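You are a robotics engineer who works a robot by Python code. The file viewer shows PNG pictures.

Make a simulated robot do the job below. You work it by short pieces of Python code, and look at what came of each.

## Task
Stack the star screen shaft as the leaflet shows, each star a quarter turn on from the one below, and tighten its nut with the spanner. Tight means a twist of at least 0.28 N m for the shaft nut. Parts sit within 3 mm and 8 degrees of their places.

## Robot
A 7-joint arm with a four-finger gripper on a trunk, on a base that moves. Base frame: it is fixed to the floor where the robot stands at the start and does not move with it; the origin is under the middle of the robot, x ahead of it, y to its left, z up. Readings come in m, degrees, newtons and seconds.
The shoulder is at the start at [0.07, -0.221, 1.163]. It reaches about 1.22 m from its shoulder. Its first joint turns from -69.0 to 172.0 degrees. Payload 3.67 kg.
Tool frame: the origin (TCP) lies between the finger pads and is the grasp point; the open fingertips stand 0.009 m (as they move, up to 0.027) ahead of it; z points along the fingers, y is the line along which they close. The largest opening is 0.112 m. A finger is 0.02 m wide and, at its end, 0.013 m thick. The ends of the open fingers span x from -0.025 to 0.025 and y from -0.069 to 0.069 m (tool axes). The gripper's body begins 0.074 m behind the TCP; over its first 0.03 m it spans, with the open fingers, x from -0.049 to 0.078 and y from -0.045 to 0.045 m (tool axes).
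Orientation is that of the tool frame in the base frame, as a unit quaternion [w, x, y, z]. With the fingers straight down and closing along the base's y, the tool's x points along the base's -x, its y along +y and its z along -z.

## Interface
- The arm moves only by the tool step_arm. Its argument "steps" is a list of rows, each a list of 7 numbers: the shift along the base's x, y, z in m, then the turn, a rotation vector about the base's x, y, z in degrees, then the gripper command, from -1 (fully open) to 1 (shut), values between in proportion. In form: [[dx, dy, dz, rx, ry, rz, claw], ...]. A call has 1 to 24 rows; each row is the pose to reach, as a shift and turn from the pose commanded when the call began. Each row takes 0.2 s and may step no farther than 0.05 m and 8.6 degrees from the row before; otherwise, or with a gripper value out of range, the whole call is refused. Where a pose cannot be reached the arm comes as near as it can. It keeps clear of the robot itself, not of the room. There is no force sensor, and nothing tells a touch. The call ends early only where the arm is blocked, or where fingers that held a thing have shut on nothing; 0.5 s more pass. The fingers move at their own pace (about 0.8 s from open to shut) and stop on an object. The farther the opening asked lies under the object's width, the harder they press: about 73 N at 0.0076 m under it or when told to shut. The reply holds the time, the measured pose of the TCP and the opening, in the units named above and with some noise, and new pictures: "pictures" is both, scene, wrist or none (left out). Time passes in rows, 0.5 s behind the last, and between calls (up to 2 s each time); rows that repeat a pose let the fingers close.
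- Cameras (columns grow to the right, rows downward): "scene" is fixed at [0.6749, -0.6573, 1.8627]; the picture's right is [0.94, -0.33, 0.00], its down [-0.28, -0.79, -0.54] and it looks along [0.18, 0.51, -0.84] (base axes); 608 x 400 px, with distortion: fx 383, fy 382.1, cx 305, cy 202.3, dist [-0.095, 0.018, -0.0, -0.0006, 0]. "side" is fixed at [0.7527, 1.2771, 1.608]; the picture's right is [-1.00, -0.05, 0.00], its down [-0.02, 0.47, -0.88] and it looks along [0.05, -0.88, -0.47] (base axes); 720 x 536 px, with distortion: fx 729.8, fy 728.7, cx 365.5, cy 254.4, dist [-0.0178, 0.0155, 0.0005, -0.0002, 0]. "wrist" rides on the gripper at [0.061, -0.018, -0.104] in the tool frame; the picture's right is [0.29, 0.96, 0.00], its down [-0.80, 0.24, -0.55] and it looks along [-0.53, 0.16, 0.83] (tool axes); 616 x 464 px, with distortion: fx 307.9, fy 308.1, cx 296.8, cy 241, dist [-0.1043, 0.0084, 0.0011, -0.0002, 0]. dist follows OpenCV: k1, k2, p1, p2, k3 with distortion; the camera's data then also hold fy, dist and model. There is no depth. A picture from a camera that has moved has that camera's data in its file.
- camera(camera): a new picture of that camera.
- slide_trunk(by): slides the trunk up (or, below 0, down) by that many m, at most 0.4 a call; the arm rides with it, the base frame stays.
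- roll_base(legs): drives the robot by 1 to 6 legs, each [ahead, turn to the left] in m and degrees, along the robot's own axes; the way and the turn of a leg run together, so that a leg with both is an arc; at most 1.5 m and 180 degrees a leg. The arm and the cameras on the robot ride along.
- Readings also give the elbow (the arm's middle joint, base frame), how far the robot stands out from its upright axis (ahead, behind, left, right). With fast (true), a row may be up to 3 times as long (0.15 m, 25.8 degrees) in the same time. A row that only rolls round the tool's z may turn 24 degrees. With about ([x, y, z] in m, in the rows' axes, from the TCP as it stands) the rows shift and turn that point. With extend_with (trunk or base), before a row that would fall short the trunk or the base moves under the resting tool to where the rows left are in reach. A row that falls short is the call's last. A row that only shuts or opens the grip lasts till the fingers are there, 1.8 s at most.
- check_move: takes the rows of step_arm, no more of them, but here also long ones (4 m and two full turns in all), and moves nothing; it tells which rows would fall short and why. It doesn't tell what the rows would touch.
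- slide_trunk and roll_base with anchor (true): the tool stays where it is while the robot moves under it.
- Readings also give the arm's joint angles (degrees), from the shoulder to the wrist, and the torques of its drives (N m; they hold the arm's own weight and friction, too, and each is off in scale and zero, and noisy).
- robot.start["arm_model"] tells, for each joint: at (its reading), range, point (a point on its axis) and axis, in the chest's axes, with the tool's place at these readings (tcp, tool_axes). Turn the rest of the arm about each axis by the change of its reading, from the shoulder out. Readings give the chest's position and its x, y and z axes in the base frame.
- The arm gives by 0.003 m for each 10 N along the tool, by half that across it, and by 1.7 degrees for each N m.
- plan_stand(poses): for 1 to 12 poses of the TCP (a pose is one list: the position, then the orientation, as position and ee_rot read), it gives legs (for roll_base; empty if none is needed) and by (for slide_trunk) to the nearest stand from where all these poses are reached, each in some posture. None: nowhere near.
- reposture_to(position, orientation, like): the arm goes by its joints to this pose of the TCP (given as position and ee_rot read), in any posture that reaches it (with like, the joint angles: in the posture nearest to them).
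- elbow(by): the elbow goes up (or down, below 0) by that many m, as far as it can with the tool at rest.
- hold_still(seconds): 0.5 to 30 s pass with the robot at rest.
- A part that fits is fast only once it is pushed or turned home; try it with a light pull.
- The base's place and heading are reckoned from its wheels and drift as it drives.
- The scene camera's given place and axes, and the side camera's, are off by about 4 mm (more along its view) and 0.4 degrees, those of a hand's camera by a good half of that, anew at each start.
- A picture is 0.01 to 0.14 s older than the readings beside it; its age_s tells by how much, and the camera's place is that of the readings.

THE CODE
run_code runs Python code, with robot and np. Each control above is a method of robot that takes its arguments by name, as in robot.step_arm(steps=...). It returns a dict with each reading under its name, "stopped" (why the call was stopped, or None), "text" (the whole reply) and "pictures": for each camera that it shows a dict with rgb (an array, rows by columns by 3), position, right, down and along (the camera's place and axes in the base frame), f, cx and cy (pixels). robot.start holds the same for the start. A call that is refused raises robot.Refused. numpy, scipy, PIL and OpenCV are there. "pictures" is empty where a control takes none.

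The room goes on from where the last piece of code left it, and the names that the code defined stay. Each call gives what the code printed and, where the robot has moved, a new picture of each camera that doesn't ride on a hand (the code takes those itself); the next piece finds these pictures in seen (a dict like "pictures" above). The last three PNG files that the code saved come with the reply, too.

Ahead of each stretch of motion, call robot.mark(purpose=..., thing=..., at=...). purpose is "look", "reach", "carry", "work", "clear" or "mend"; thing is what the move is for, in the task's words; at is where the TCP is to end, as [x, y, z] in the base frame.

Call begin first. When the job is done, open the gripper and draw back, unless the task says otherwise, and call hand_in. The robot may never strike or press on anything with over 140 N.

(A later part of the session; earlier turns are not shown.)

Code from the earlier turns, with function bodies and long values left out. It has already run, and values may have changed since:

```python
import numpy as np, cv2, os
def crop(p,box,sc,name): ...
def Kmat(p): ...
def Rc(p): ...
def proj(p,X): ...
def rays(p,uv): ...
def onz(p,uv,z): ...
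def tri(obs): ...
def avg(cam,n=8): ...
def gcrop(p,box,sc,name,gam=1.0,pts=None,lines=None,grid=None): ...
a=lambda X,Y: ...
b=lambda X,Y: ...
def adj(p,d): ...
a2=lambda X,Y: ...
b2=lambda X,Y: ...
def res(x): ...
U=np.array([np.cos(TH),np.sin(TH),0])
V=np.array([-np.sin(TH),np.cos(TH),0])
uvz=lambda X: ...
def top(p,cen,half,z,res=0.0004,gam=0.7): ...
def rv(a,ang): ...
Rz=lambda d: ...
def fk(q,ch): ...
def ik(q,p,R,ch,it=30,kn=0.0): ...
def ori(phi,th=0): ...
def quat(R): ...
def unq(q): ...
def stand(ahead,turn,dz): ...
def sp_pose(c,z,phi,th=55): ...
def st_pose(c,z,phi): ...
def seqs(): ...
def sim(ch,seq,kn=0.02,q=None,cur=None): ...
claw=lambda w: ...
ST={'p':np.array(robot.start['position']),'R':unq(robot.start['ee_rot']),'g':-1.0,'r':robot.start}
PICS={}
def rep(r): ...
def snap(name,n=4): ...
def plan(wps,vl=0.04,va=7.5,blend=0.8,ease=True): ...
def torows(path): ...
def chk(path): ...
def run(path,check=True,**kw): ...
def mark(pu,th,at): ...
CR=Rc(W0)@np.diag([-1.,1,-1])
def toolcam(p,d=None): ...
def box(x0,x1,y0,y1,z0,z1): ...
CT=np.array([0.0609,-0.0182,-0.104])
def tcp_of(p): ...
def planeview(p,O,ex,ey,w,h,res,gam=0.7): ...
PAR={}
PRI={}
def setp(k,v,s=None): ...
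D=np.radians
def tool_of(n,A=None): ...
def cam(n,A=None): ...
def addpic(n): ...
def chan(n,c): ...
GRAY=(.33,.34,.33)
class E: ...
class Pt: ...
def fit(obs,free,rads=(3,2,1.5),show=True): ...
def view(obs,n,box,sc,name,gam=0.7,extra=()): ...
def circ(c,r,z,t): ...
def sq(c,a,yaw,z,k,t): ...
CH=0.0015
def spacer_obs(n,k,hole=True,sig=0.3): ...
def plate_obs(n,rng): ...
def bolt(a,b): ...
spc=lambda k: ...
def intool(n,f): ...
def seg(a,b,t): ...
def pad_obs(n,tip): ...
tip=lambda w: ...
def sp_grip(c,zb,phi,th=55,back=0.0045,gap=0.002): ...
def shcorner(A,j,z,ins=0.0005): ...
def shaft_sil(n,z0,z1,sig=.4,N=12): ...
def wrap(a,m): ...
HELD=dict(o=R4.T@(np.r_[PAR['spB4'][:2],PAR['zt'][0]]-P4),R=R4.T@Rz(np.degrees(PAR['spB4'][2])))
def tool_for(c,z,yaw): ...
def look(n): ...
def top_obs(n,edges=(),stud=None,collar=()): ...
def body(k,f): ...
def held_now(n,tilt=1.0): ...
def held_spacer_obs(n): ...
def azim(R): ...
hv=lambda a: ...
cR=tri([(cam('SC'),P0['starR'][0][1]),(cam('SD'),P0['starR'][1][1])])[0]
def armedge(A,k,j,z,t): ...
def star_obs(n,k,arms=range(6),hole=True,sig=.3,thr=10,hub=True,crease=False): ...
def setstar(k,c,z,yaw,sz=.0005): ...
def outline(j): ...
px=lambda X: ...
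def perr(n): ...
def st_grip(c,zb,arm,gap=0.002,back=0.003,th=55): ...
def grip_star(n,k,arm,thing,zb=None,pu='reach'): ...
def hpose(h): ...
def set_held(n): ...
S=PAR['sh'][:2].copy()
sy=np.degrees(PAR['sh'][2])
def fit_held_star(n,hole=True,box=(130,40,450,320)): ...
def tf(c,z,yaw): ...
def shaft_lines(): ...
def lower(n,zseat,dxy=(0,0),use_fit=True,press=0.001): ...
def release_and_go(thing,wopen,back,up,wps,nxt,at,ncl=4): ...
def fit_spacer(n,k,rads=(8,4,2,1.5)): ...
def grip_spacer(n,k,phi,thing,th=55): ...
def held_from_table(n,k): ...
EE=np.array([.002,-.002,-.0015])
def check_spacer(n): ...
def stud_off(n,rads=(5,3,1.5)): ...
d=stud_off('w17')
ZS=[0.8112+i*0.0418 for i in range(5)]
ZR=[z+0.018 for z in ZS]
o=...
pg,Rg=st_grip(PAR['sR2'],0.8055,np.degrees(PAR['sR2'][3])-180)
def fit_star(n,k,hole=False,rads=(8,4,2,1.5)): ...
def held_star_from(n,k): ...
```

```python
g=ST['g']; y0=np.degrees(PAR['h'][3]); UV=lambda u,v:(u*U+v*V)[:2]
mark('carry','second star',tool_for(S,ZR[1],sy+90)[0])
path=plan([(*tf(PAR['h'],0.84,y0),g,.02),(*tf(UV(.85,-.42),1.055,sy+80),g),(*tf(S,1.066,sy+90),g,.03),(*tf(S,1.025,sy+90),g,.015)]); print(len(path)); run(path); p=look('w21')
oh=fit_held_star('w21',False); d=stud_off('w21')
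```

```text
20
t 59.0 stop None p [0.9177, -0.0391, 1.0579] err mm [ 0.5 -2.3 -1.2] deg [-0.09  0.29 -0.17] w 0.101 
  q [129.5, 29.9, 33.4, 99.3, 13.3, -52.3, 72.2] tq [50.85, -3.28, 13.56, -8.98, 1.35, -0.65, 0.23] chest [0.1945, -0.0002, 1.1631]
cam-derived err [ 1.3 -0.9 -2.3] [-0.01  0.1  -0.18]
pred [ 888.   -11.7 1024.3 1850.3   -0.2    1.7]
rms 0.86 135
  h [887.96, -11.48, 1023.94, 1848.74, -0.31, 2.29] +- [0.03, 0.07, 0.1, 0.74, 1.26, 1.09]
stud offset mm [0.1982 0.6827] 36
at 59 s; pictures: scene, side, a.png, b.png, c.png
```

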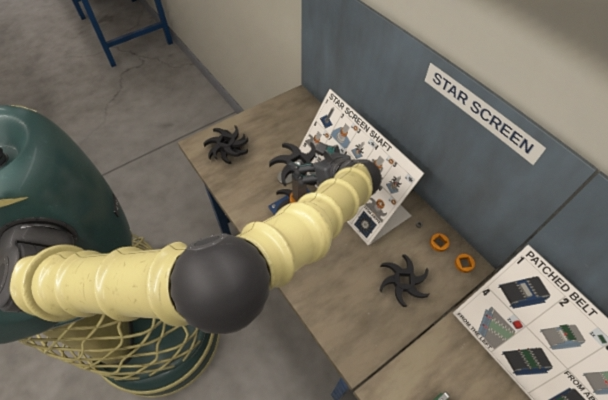

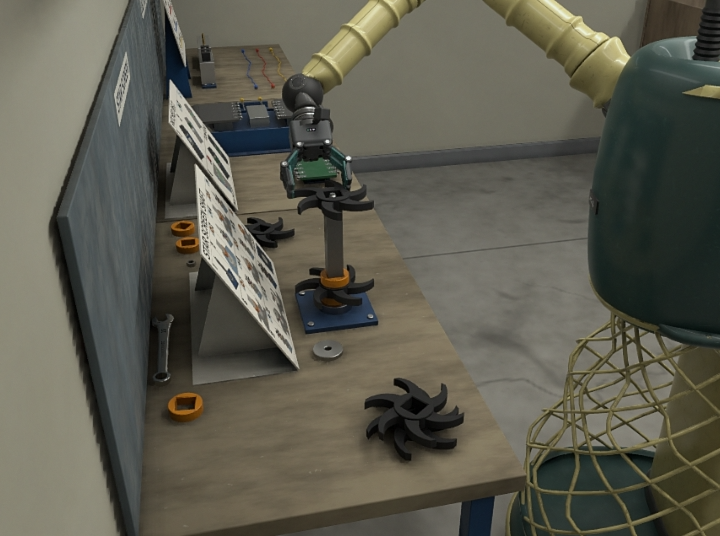

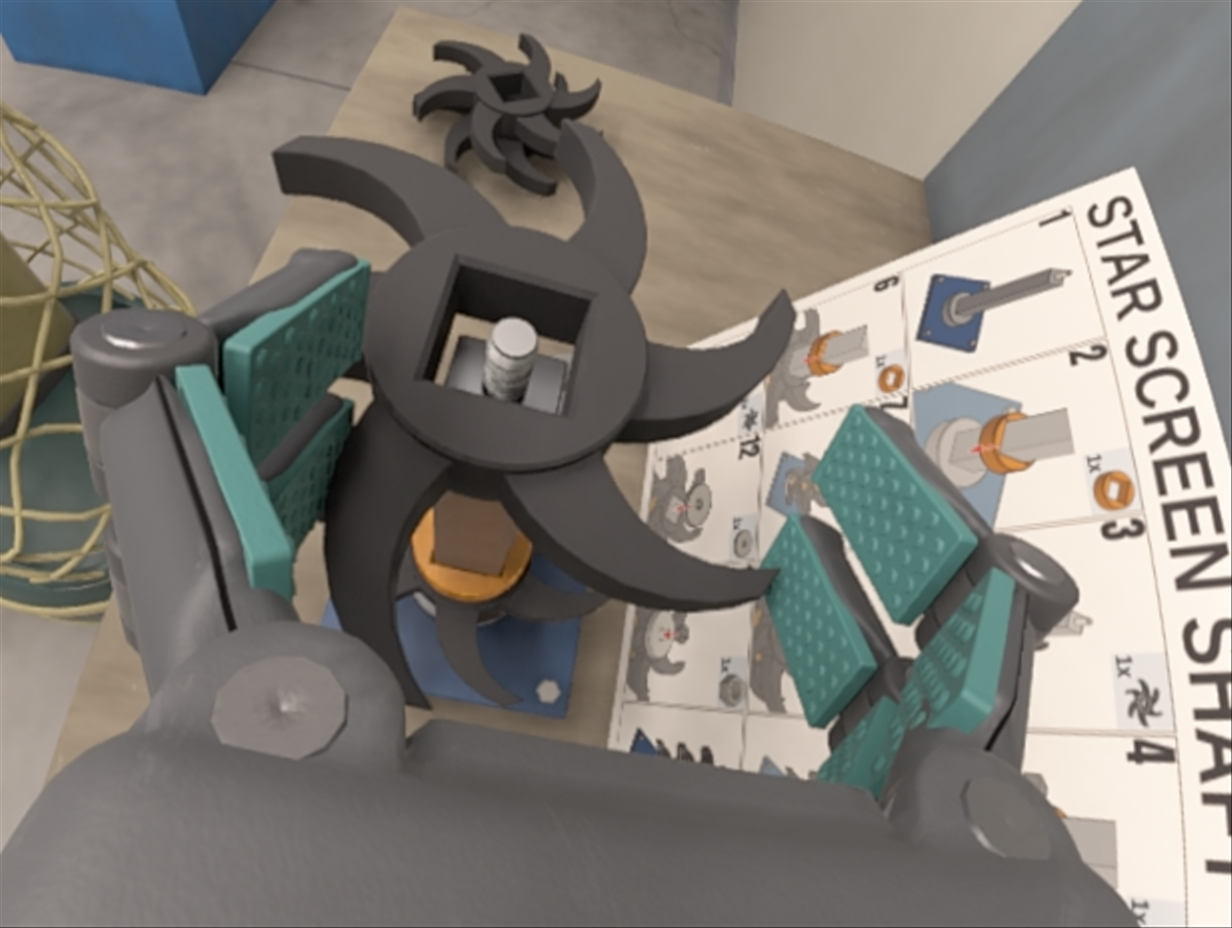

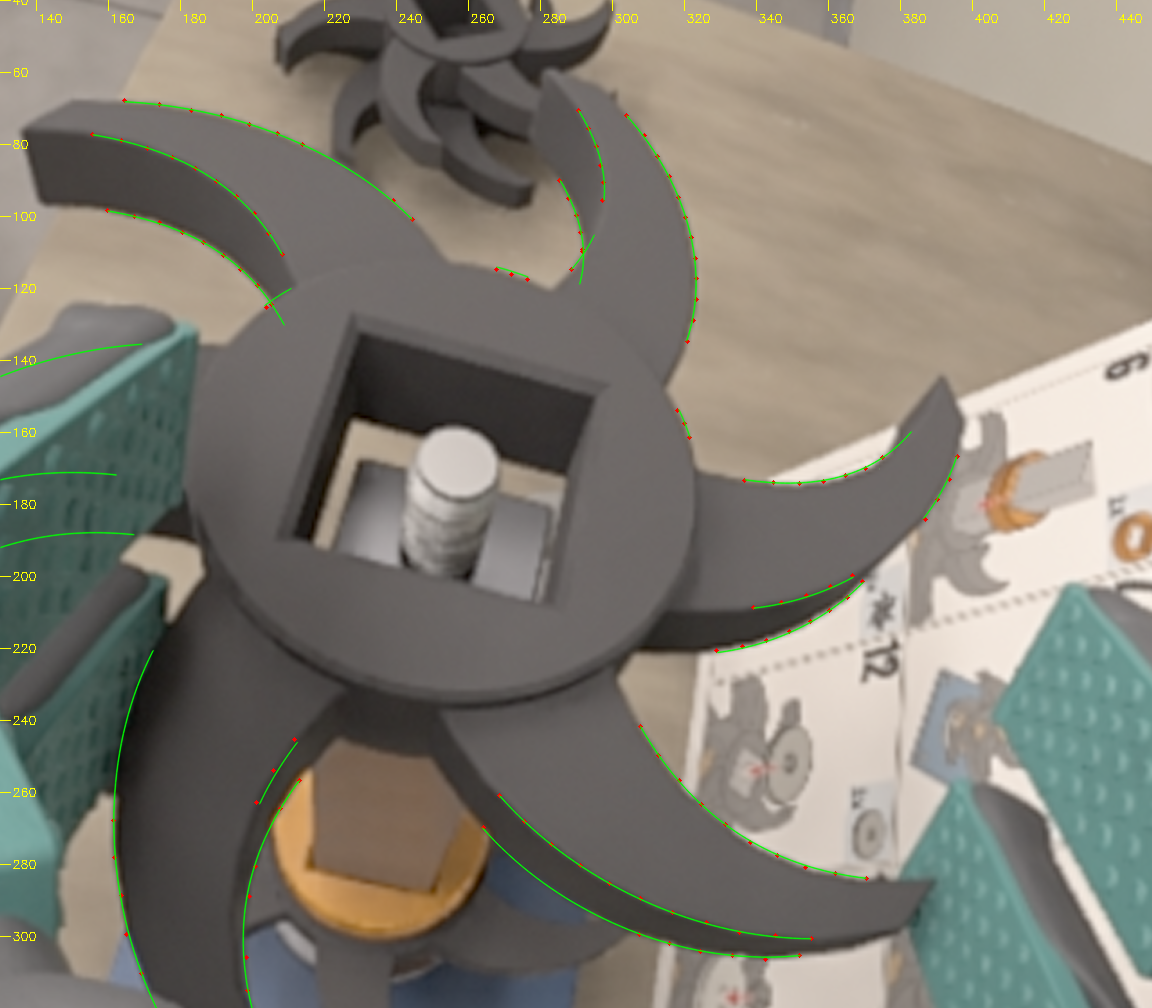

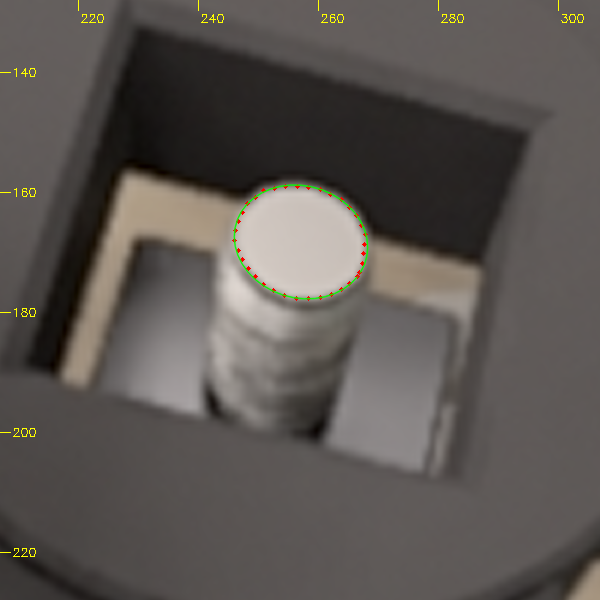

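```python
lower('w21',ZR[1],d); p=look('w22'); oh=fit_held_star('w22',False)
for k in('spC','spD'):
    o=spacer_obs('w19',k)+spacer_obs('w20',k); fit(o,[k],rads=(5,3,1.5)); print(np.degrees(PAR[k][2]),uvz(np.r_[PAR[k][:2],0]))
view(o,'w19',(370,80,470,170),6,'c.png')
for n,uv in [('w19',(986/2,301/2)),('w19',(893/2,598/2)),('w20',(1046/2,257/2)),('w19',(969/2,262/2)),('w19',(570/2,2/2)),('w19',(448/2,38/2))]: print(uvz(onz(cam(n),uv,.7825)[0]))
```

```text
shift [ 1.0247 -0.5449  0.062 ] yaw 105.92523238695036 106.19922606009676
t 61.9 stop None p [0.9185, -0.0389, 0.9034] err mm [ 0.2 -1.6 -1.8] deg [ 0.15  0.41 -0.2 ] w 0.101 
  q [116.1, 29.4, 33.9, 97.0, 12.4, -46.3, 62.9] tq [51.94, -1.51, 11.67, -5.08, 0.35, -0.91, 0.22] chest [0.1945, -0.0, 1.1629]
cam-derived err [ 0.1 -1.1 -0.9] [ 0.15  0.35 -0.09]
pred [ 887.5  -12.3  871.6 1855.2    2.9    4.4]
rms 0.72 86
  h [887.6, -12.27, 871.8, 1854.53, 8.1, 2.52] +- [0.05, 0.09, 0.14, 1.02, 2.0, 1.43]
rms 1.7 110
  spC [1270.76, -271.49, 306.7] +- [0.08, 0.06, 9.24]
17.57276201578244 [ 1.1464 -0.6118  0.    ]
rms 1.55 98
  spD [1309.43, -361.59, -238.29] +- [0.08, 0.06, 9.96]
-13.65291568571146 [ 1.1587 -0.7091  0.    ]
[ 1.211  -0.7964  0.7825]
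[ 1.0185 -0.7979  0.7825]
[ 1.2073 -0.795   0.7825]
[ 1.2313 -0.7795  0.7825]
[ 1.2305 -0.5078  0.7825]
[ 1.1498 -0.4833  0.7825]
at 62 s; pictures: scene, side, a.png, b.png, c.png
```

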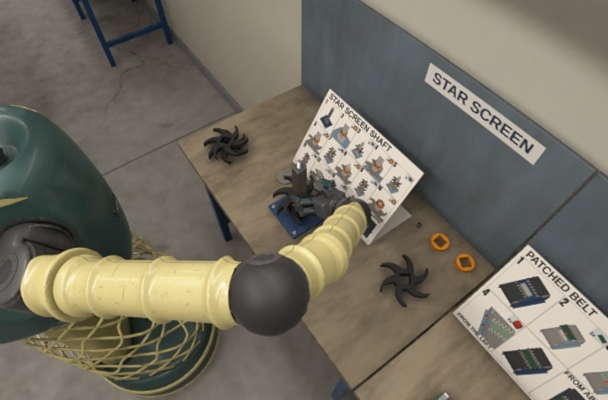

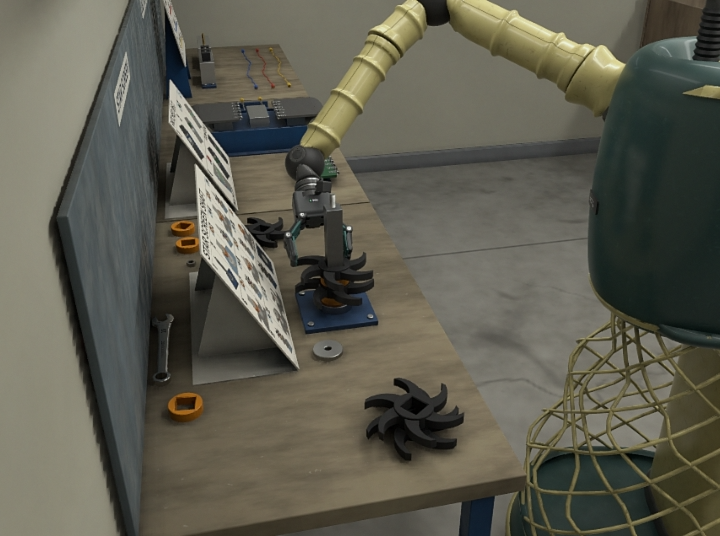

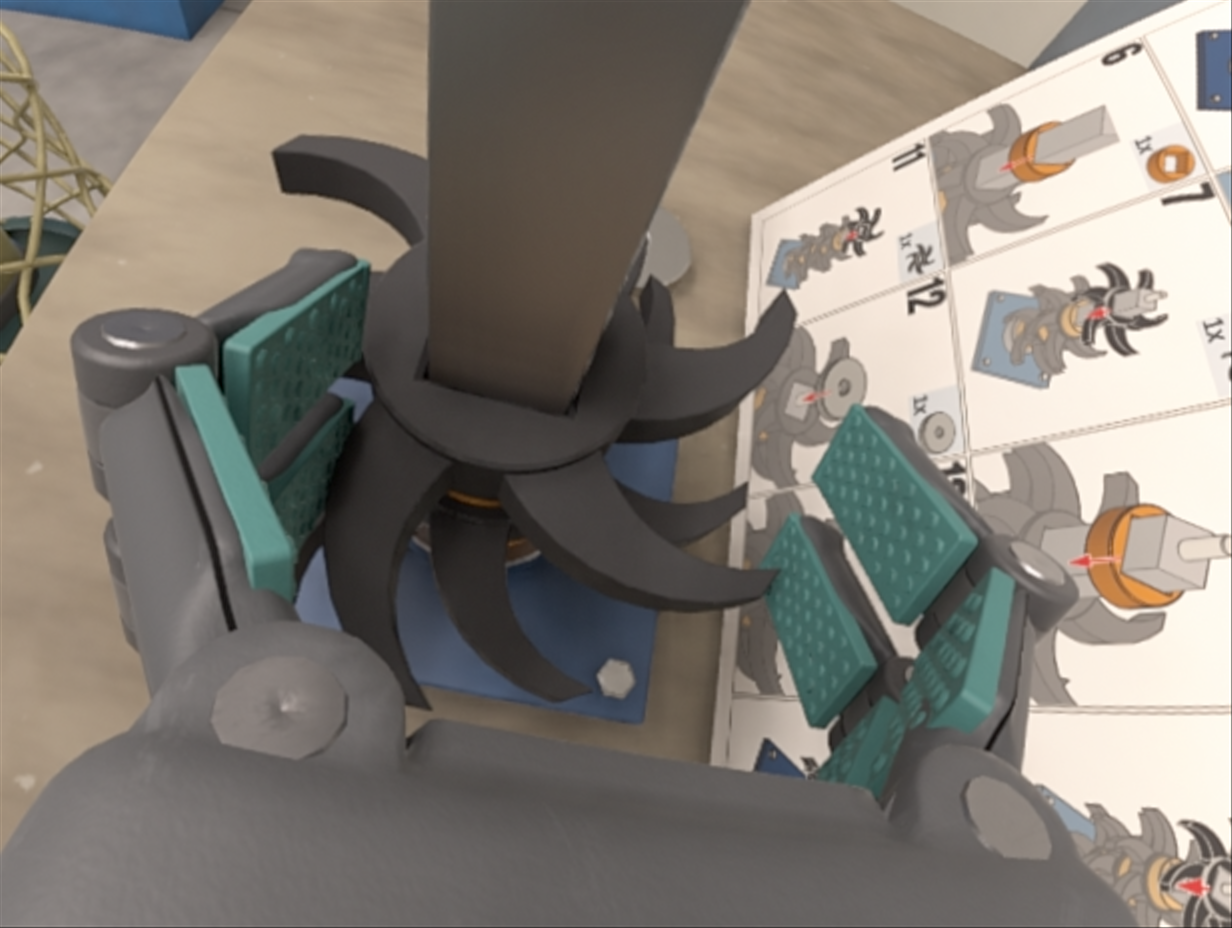

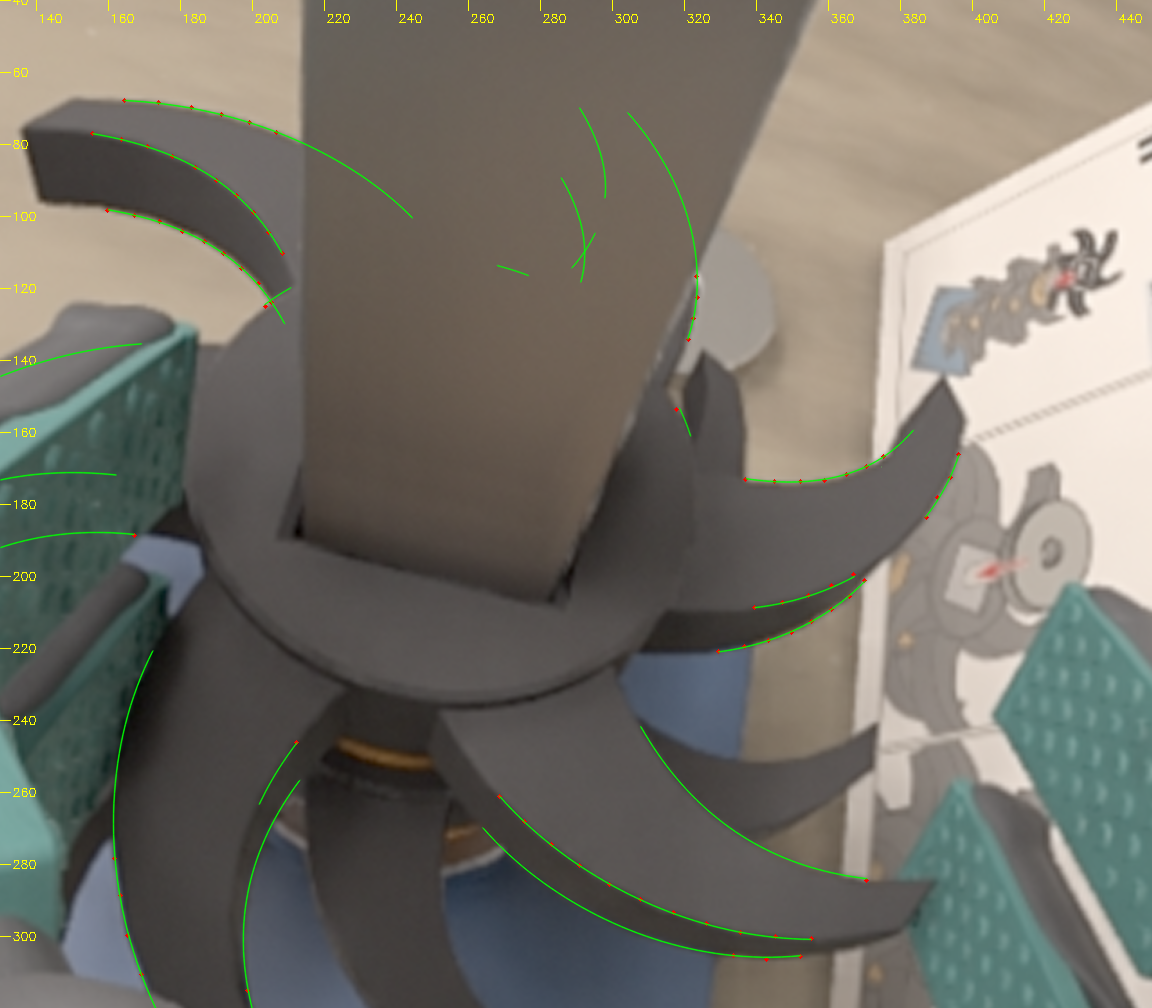

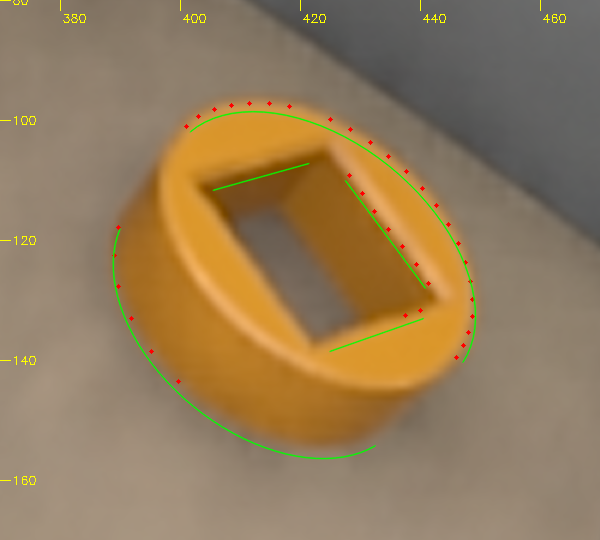

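```python
def boxpts(x0,x1,y0,y1,z0,z1,h=.008):
    ax=[np.linspace(a,b,max(2,int(abs(b-a)/h)+1)) for a,b in((x0,x1),(y0,y1),(z0,z1))]; G=np.array(np.meshgrid(*ax)).reshape(3,-1).T
    return G[(G[:,0]==x0)|(G[:,0]==x1)|(G[:,1]==y0)|(G[:,1]==y1)|(G[:,2]==z0)|(G[:,2]==z1)]
def hand(w):
    t=tip(w); H={}
    H['finger']=(np.vstack([boxpts(x,x+.02,s*w/2,s*(w/2+.013),t-.047,t) for s in(-1,1) for x in(-.025,.005)]),0)
    H['link']=(np.array([[x,s*((w/2+.0095)*(1-a)+.027*a),(t-.053)*(1-a)-.08*a] for s in(-1,1) for x in np.linspace(-.02,.02,5) for a in np.linspace(0,1,7)]),.0075)
    H['body']=(np.vstack([boxpts(-.028,.028,-.045,.045,-.135,-.074),boxpts(-.049,-.028,-.02,.02,-.125,-.082)]),0)
    H['camera']=(boxpts(-.014,.014,-.012,.012,-.026,0)@CR+CT,0)
    H['flange']=(np.array([[0,0,z] for z in np.linspace(-.19,-.14,6)]),.033); H['wrist']=(np.array([[0,0,-.2215]]),.042); return H
def sdbox(X,c,Rb,h):
    d=np.abs((X-c)@Rb)-h; return np.linalg.norm(np.maximum(d,0),axis=1)+np.minimum(d.max(1),0)
def leaf(X,u0,v0,v1):
    a=np.array([u0,0,.785]);b=np.array([u0+.152,0,1.044]); e=(b-a)/np.linalg.norm(b-a); c=(a+b)/2+[0,(v0+v1)/2,0]
    return np.minimum(sdbox(X,c,np.array([e,[0,1,0],np.cross(e,[0,1,0])]).T,np.array([.151,(v1-v0)/2,.003])),sdbox(X,np.array([u0+.098,(v0+v1)/2,.782]),np.eye(3),np.array([.097,(v1-v0)/2,.001])))
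ENV=dict(stack=0.895,off=np.zeros(3),lv=(-.484,-.064))
def obst(X):
    X=uvz(X-ENV['off']); s=uvz(np.r_[S0,0]); r=np.linalg.norm(X[:,:2]-s[:2],axis=1)
    cyl=lambda R_,zt:np.where((r<R_)&(X[:,2]<zt),np.maximum(r-R_,X[:,2]-zt),np.hypot(np.maximum(r-R_,0),np.maximum(X[:,2]-zt,0)))
    return dict(leaf=leaf(X,.955,*ENV['lv']),nb=leaf(X,1.016,-1.22,-.796),wall=sdbox(X,np.array([1.245,-1,1.03]),np.eye(3),np.array([.015,1.27,.25])),shaft=np.minimum(cyl(.0226,1.02),cyl(.005,1.048)),stack=cyl(.081,ENV['stack']))
S0=S.copy()
def chest(): r=ST['r']; return np.array(r['chest position']),np.array(r['chest axes']).T
def clear1(p,R,w,q=None,ch=None,extra=None,skip=()):
    H={k:(X@R.T+p,r) for k,(X,r) in {**hand(w),**(extra or {})}.items()}
    if q is not None:
        pts=fk(q,ch)[2]; wr=H['wrist'][0][0]; a=np.linspace(.08,1,25); H['forearm']=(wr+(pts[3]-wr)*a[:,None],.034+.02*a)
    out={}
    for k,(X,r) in H.items():
        for o,dv in obst(X).items():
            m=(dv-r).min()
            if o not in skip and m<out.get(o,(9,))[0]: out[o]=(round(float(m),4),k)
    return out
def clearance(path,extra=None,skip=()):
    q=np.array(ST['r']['joint angles']); ch=chest(); out={}
    for i,(p,R,g_) in enumerate(path):
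        q,_=ik(q,p,R,ch)
        for o,v in clear1(p,R,(1-g_)*.056,q,ch,extra,skip).items():
            if v[0]<out.get(o,(9,))[0]: out[o]=(*v,i)
    print(out,q.round(0)); return out
def release_and_go(thing,wopen,back,up,wps,nxt,at,ncl=4,dry=False):
    f=azim(ST['R']); p0=ST['p'].copy(); R0=ST['R']; pb=p0-back*hv(f)+[0,0,up]; gs=ST['g']; ST['g']=claw(wopen)
    full=[(p0,R0,claw(wopen))]+plan([(pb,R0,claw(wopen),.028)]+wps); ST['g']=gs
    t=chk(full); print(len(full),t); c=clearance(full[ncl-1:])
    if dry: return full
    assert 'every row is in reach' in t and min(v[0] for v in c.values())>.008
    mark('clear',thing,full[ncl-1][0]); run(full[:ncl],False); mark('reach',nxt,at); run(full[ncl:])
pg,Rg=sp_grip(PAR['spC'],0.7815,45); print(clear1(pg,Rg,.078))
release_and_go('second star',.112,.07,.025,[(np.r_[UV(.92,-.585),.93],ori(62,55),claw(.08)),(pg-EE+[0,0,.05],Rg,claw(.078))],'third spacer',pg)
p=look('w23'); fit_spacer('w23','spC')
```

```text
{'leaf': (0.0782, 'finger'), 'nb': (0.0827, 'body'), 'wall': (0.0321, 'finger'), 'shaft': (0.3773, 'link'), 'stack': (0.3189, 'link')}
17 every row is in reach
{'leaf': (0.0524, 'finger', 9), 'nb': (0.0917, 'body', 13), 'wall': (0.0335, 'finger', 13), 'shaft': (0.0534, 'finger', 0), 'stack': (0.0207, 'finger', 0)} [103.  28.  32.  59.  31. -28.  83.]
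t 63.4 stop None p [0.935, -0.0988, 0.9253] err mm [ 0.3 -5.6 -0.1] deg [ 0.03 -0.01  0.19] w 0.1121 
  q [118.4, 33.0, 31.8, 94.9, 10.0, -51.7, 63.3] tq [52.07, -3.42, 13.92, -5.62, 1.18, -0.51, -0.04] chest [0.194, 0.001, 1.1644]
t 66.4 stop None p [1.2673, -0.2754, 0.8701] err mm [ 0.2 -4.3 -0.2] deg [ 0.35 -0.04 -0.03] w 0.0793 
  q [103.3, 28.1, 31.5, 58.4, 31.3, -28.9, 82.7] tq [61.39, -1.24, 10.96, -10.32, 0.89, -0.28, 0.05] chest [0.1938, 0.0006, 1.1639]
cam-derived err [-0.4 -2.9 -0.3] [ 0.3  -0.08  0.02]
rms 1.15 63
  spC [1271.53, -270.58, 313.95] +- [0.04, 0.04, 6.63]
yaw 17.98826881048504
at 66 s; pictures: scene, side, a.png, b.png
```

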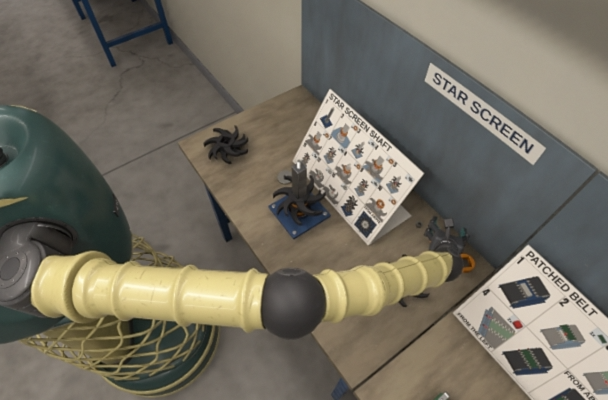

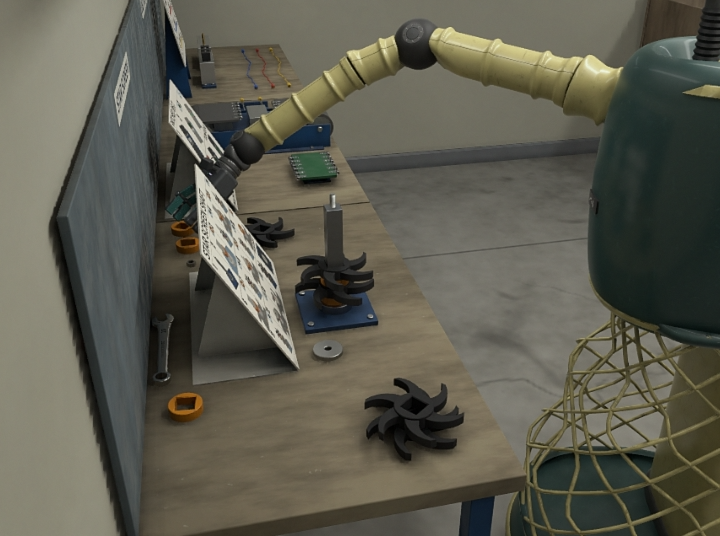

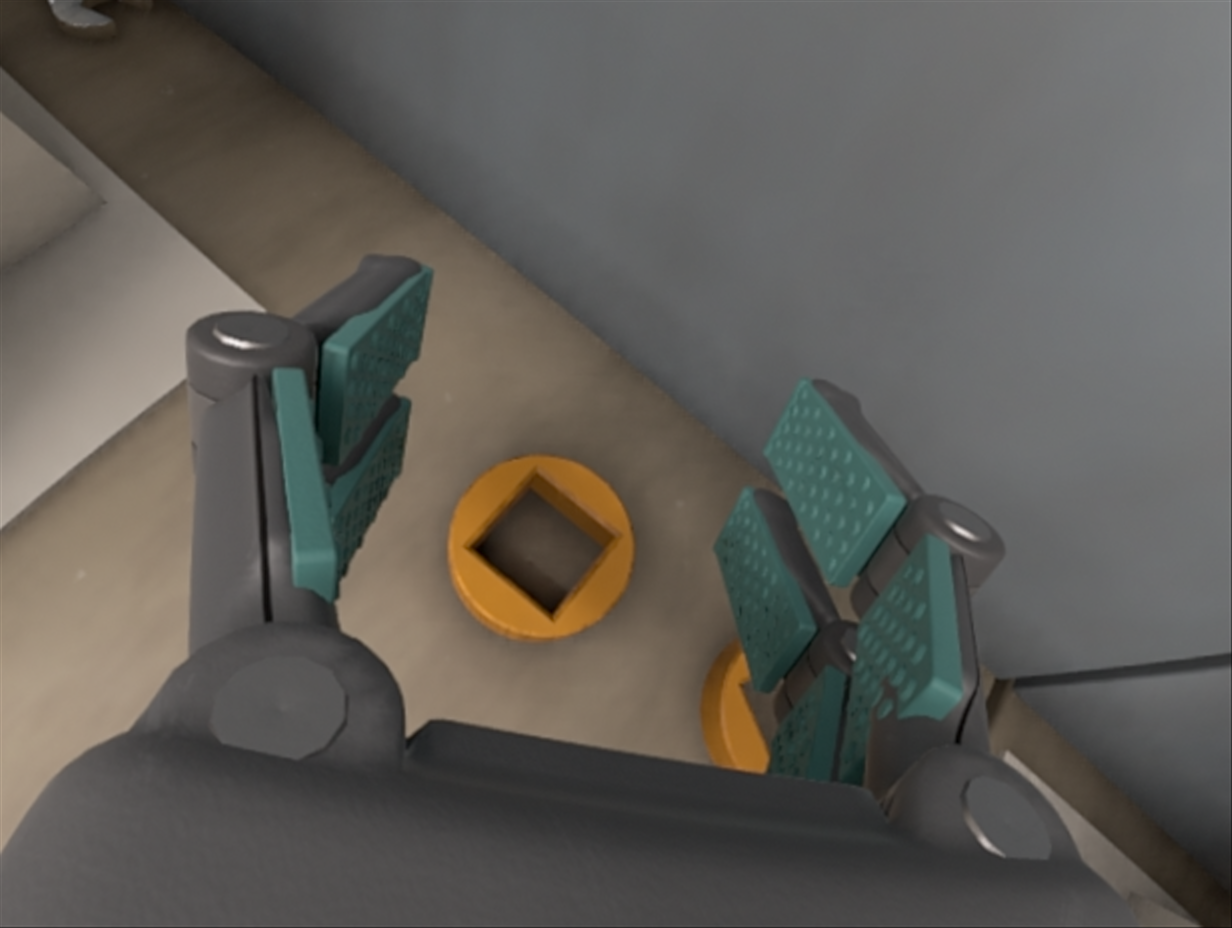

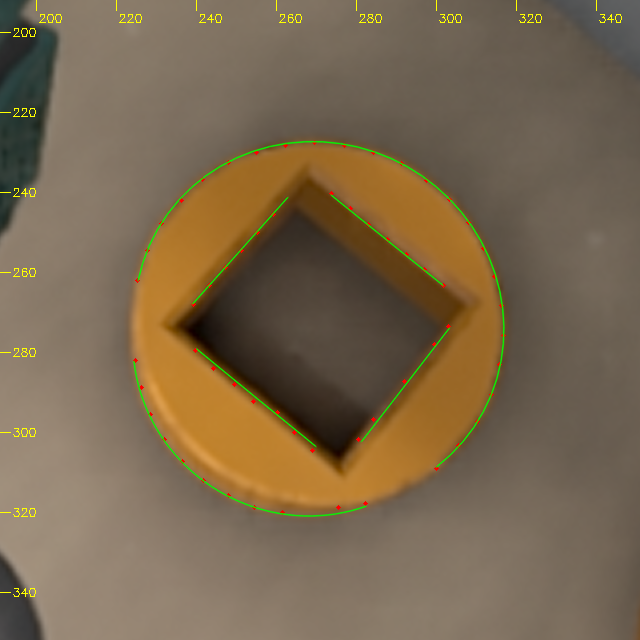

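```python
grip_spacer('w23','spC',45,'third spacer'); p=look('w24'); held_from_table('w24','spC')
assert abs(ST['r']['gripper_width']-.058)<.002
g=ST['g']; y0=np.degrees(PAR['h'][3]); EE=np.array([.0015,-.002,-.0015])
mark('carry','third spacer',tool_for(S,ZS[2],sy)[0])
path=plan([(*tf(PAR['h'],0.82,y0),g,.022),(*tf(UV(.96,-.53),0.99,sy),g),(*tf(UV(.885,-.35),1.064,sy),g),(*tf(S,1.066,sy),g,.03),(*tf(S,1.025,sy),g,.015)]); print(len(path)); c=clearance(path,skip=('shaft',)); assert min(v[0] for v in c.values())>.02
run(path); p=look('w25'); check_spacer('w25'); d=stud_off('w25')
```

```text
t 68.4 stop None p [1.2682, -0.273, 0.819] err mm [-2.  -3.7 -0.1] deg [ 0.37  0.04 -0.11] w 0.0576 
  q [98.3, 27.3, 33.4, 55.0, 32.2, -28.7, 80.1] tq [61.37, -1.23, 9.74, -9.91, 0.59, -0.3, 0.04] chest [0.1939, 0.0007, 1.1639]
cam-derived err [-0.7 -1.4 -0.1] [ 0.25  0.04 -0.02]
rms 1.0 75
  h [1270.58, -269.28, 781.49, 305.4, -0.0, 0.01] +- [0.05, 0.03, 0.11, 3.97, 0.1, 0.1]
22
{'leaf': (0.0291, 'finger', 6), 'nb': (0.0867, 'body', 0), 'wall': (0.0338, 'finger', 0), 'stack': (0.1334, 'finger', 21)} [134.  37.  42. 129.  32.  23.  93.]
t 73.2 stop None p [0.8869, -0.0155, 1.0623] err mm [ 0.8 -3.2 -1.8] deg [ 0.42 -0.03  0.09] w 0.0576 
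  q [134.8, 36.5, 40.8, 128.7, 29.4, 21.8, 95.7] tq [39.24, -4.08, 14.48, -5.95, -0.58, 0.08, 0.2] chest [0.1946, -0.0001, 1.1641]
cam-derived err [ 1.2 -1.6 -1.2] [ 0.28 -0.01  0.26]
pred [ 888.4  -12.3 1025.3  287.2    4.9   -0.2]
rms 1.13 72
  h [888.27, -12.32, 1025.39, 290.88, 4.98, -0.78] +- [0.05, 0.04, 0.11, 4.72, 1.68, 1.72]
stud offset mm [-0.4431  1.0978] 36
at 73 s; pictures: scene, side, a.png, b.png, c.png
```

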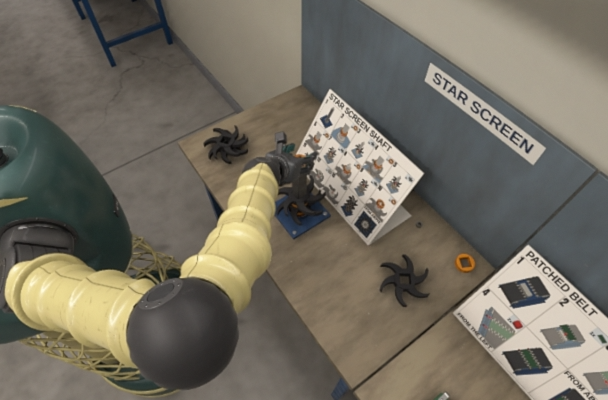

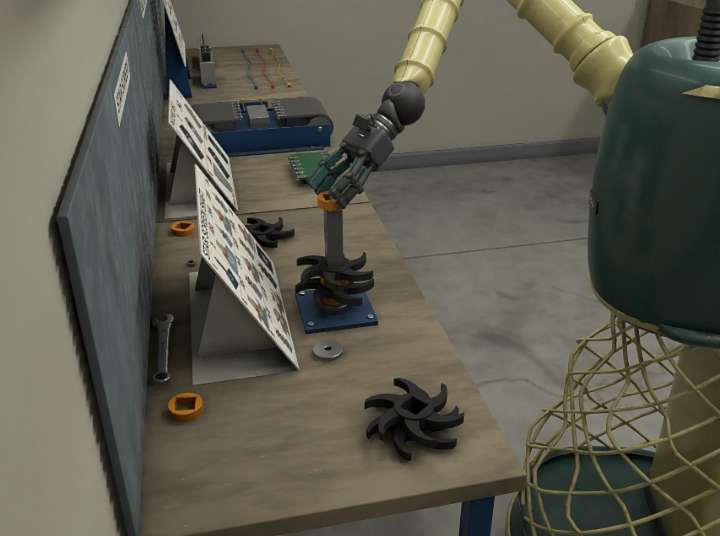

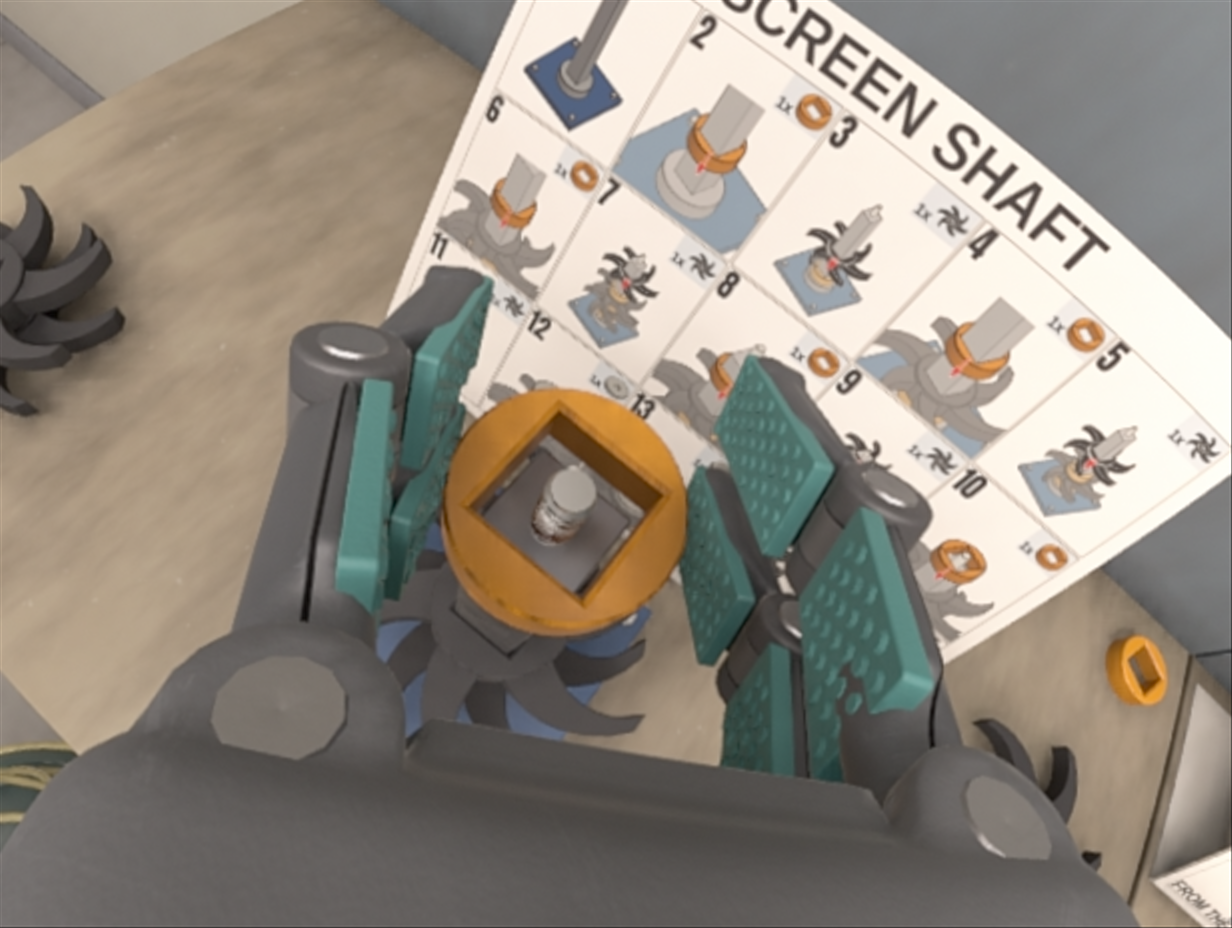

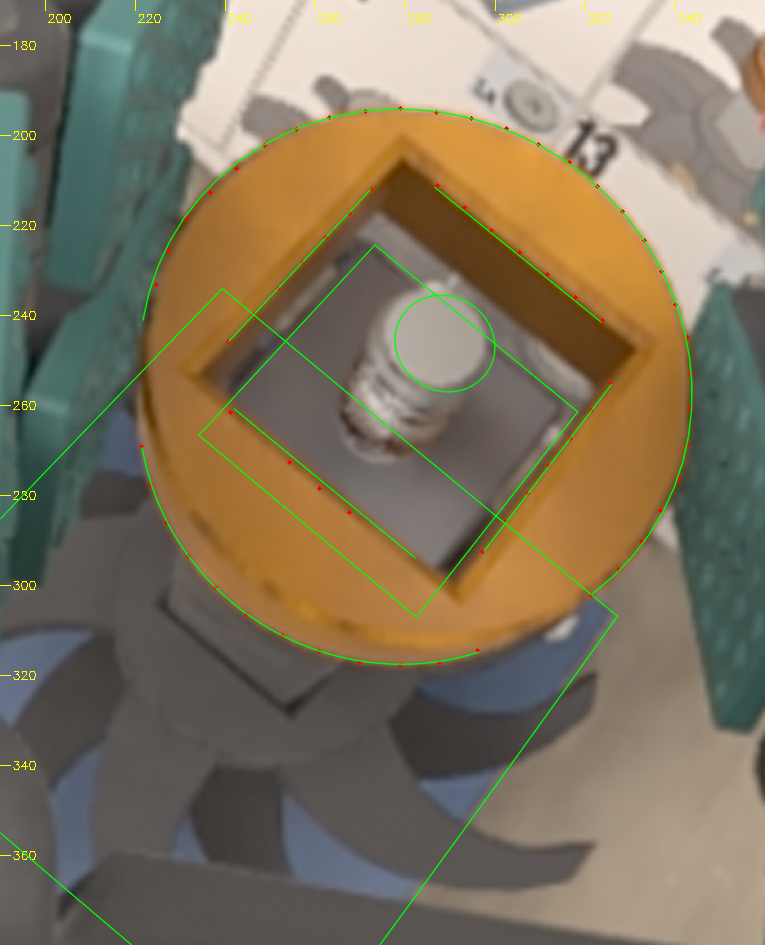

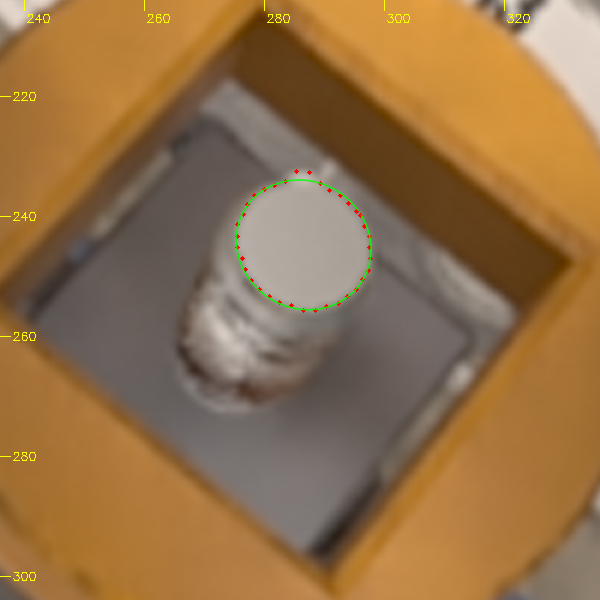

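```python
lower('w25',ZS[2],d); p=look('w26'); held_now('w26'); print(PAR['h']*1000)
pg,Rg=st_grip(PAR['sL2'],0.8055,np.degrees(PAR['sL2'][3])-120)
wps=[(np.r_[UV(.735,-.19),.965],ori(68,55),claw(.095)),(pg-EE+[0,0,.045],Rg,-1)]
full=release_and_go('third spacer',.078,.075,.025,wps,'third star',pg,dry=True)
```

```text
shift [0.0394 0.7671 0.0082] yaw 16.666079555818463 16.199226060096755
t 75.8 stop None p [0.8876, -0.0131, 0.9336] err mm [ 1.4 -1.6  1.1] deg [0.26 0.08 0.23] w 0.0576 
  q [115.6, 39.1, 46.1, 127.4, 15.2, 30.4, 96.5] tq [40.62, -3.64, 14.23, -0.57, -0.43, -0.41, 0.19] chest [0.1942, -0.0004, 1.1643]
cam-derived err [ 1.9 -1.4  0.1] [0.15 0.09 0.38]
[888.9172 -11.5885 895.0925 284.8853  -2.3057   1.8592]
17 every row is in reach
{'leaf': (0.1438, 'link', 11), 'nb': (0.5228, 'finger', 0), 'wall': (0.3358, 'link', 13), 'shaft': (0.0129, 'finger', 2), 'stack': (0.0229, 'finger', 0)} [105.   5.  55. 101.   4. -21.  82.]
at 76 s; pictures: scene, side, a.png
```

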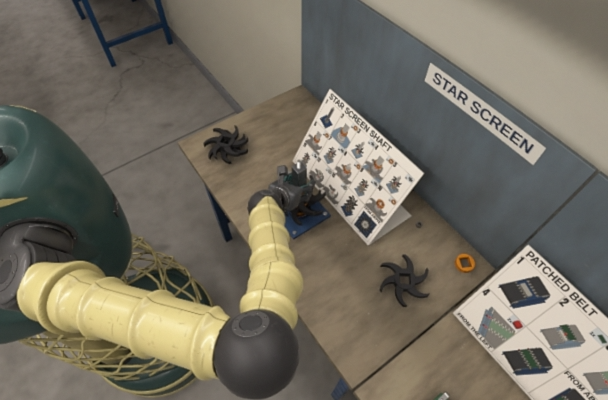

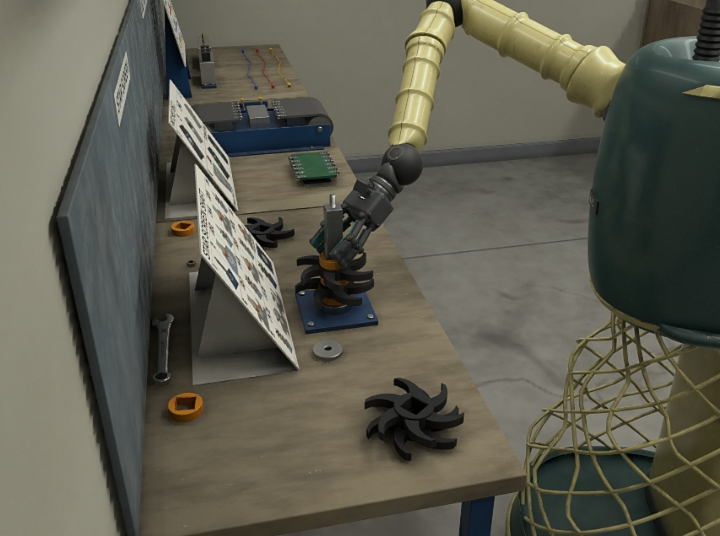

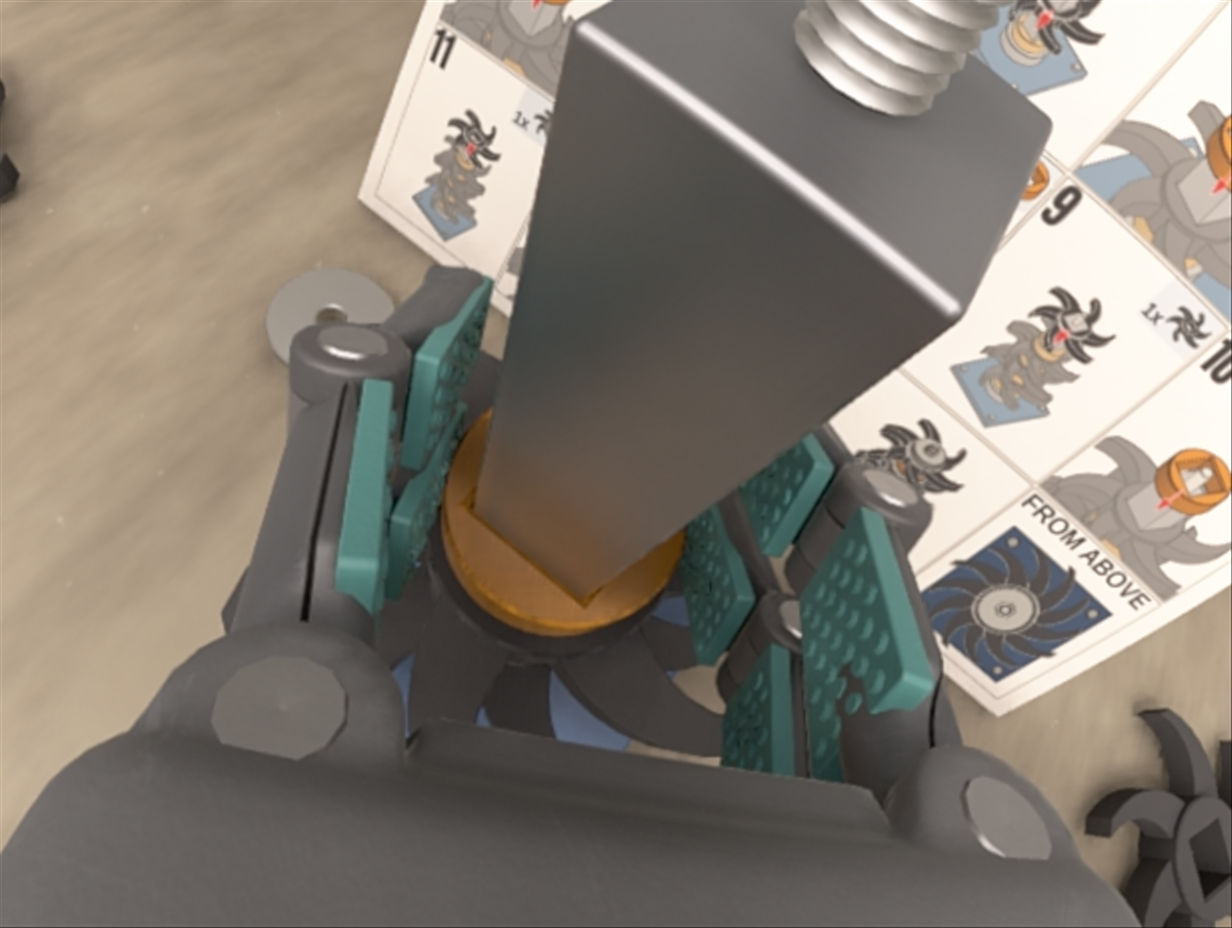

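```python
print(clear1(pg,Rg,.112))
wps=[(np.r_[UV(.725,-.19),.965],ori(68,55),claw(.095)),(pg-EE+[0,0,.045],Rg,-1)]
release_and_go('third spacer',.078,.095,.03,wps,'third star',pg)
p=look('w27'); fit_star('w27','sL2'); gcrop(PICS['w26'],(380,0,520,80),8,'c.png',1.2,grid=10);
```

```text
{'leaf': (0.1247, 'body'), 'nb': (0.7105, 'wrist'), 'wall': (0.3349, 'link'), 'shaft': (0.1109, 'wrist'), 'stack': (0.0746, 'wrist')}
18 every row is in reach
{'leaf': (0.1451, 'link', 12), 'nb': (0.5224, 'finger', 0), 'wall': (0.3358, 'link', 14), 'shaft': (0.0209, 'finger', 0), 'stack': (0.0218, 'finger', 0)} [105.   5.  55. 101.   4. -21.  82.]
t 77.3 stop None p [0.8496, -0.0518, 0.9477] err mm [ 4.  -2.2 -2.3] deg [0.36 0.11 0.27] w 0.0776 
  q [119.6, 45.0, 43.1, 133.4, 15.3, 30.5, 94.4] tq [39.44, -4.3, 14.67, 0.35, -0.73, 0.02, 0.15] chest [0.1949, 0.0001, 1.1642]
t 80.5 stop None p [0.758, 0.3197, 0.8813] err mm [ 1.6 -1.4 -1.4] deg [-0.26  0.26  0.35] w 0.112 
  q [105.2, 5.3, 54.8, 100.4, 3.7, -22.1, 82.1] tq [51.46, 4.05, 16.35, -3.04, 0.46, -0.27, 0.08] chest [0.1949, 0.0005, 1.1628]
cam-derived err [ 2.7  0.3 -0.6] [-0.08  0.13  0.21]
rms 0.63 110
  sL2 [726.39, 341.81, 805.81, 928.36, 0.0, 0.0] +- [0.04, 0.07, 0.18, 0.76, 0.1, 0.1]
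yaw 53.19105677655185
at 80 s; pictures: scene, side, a.png, b.png, c.png
```

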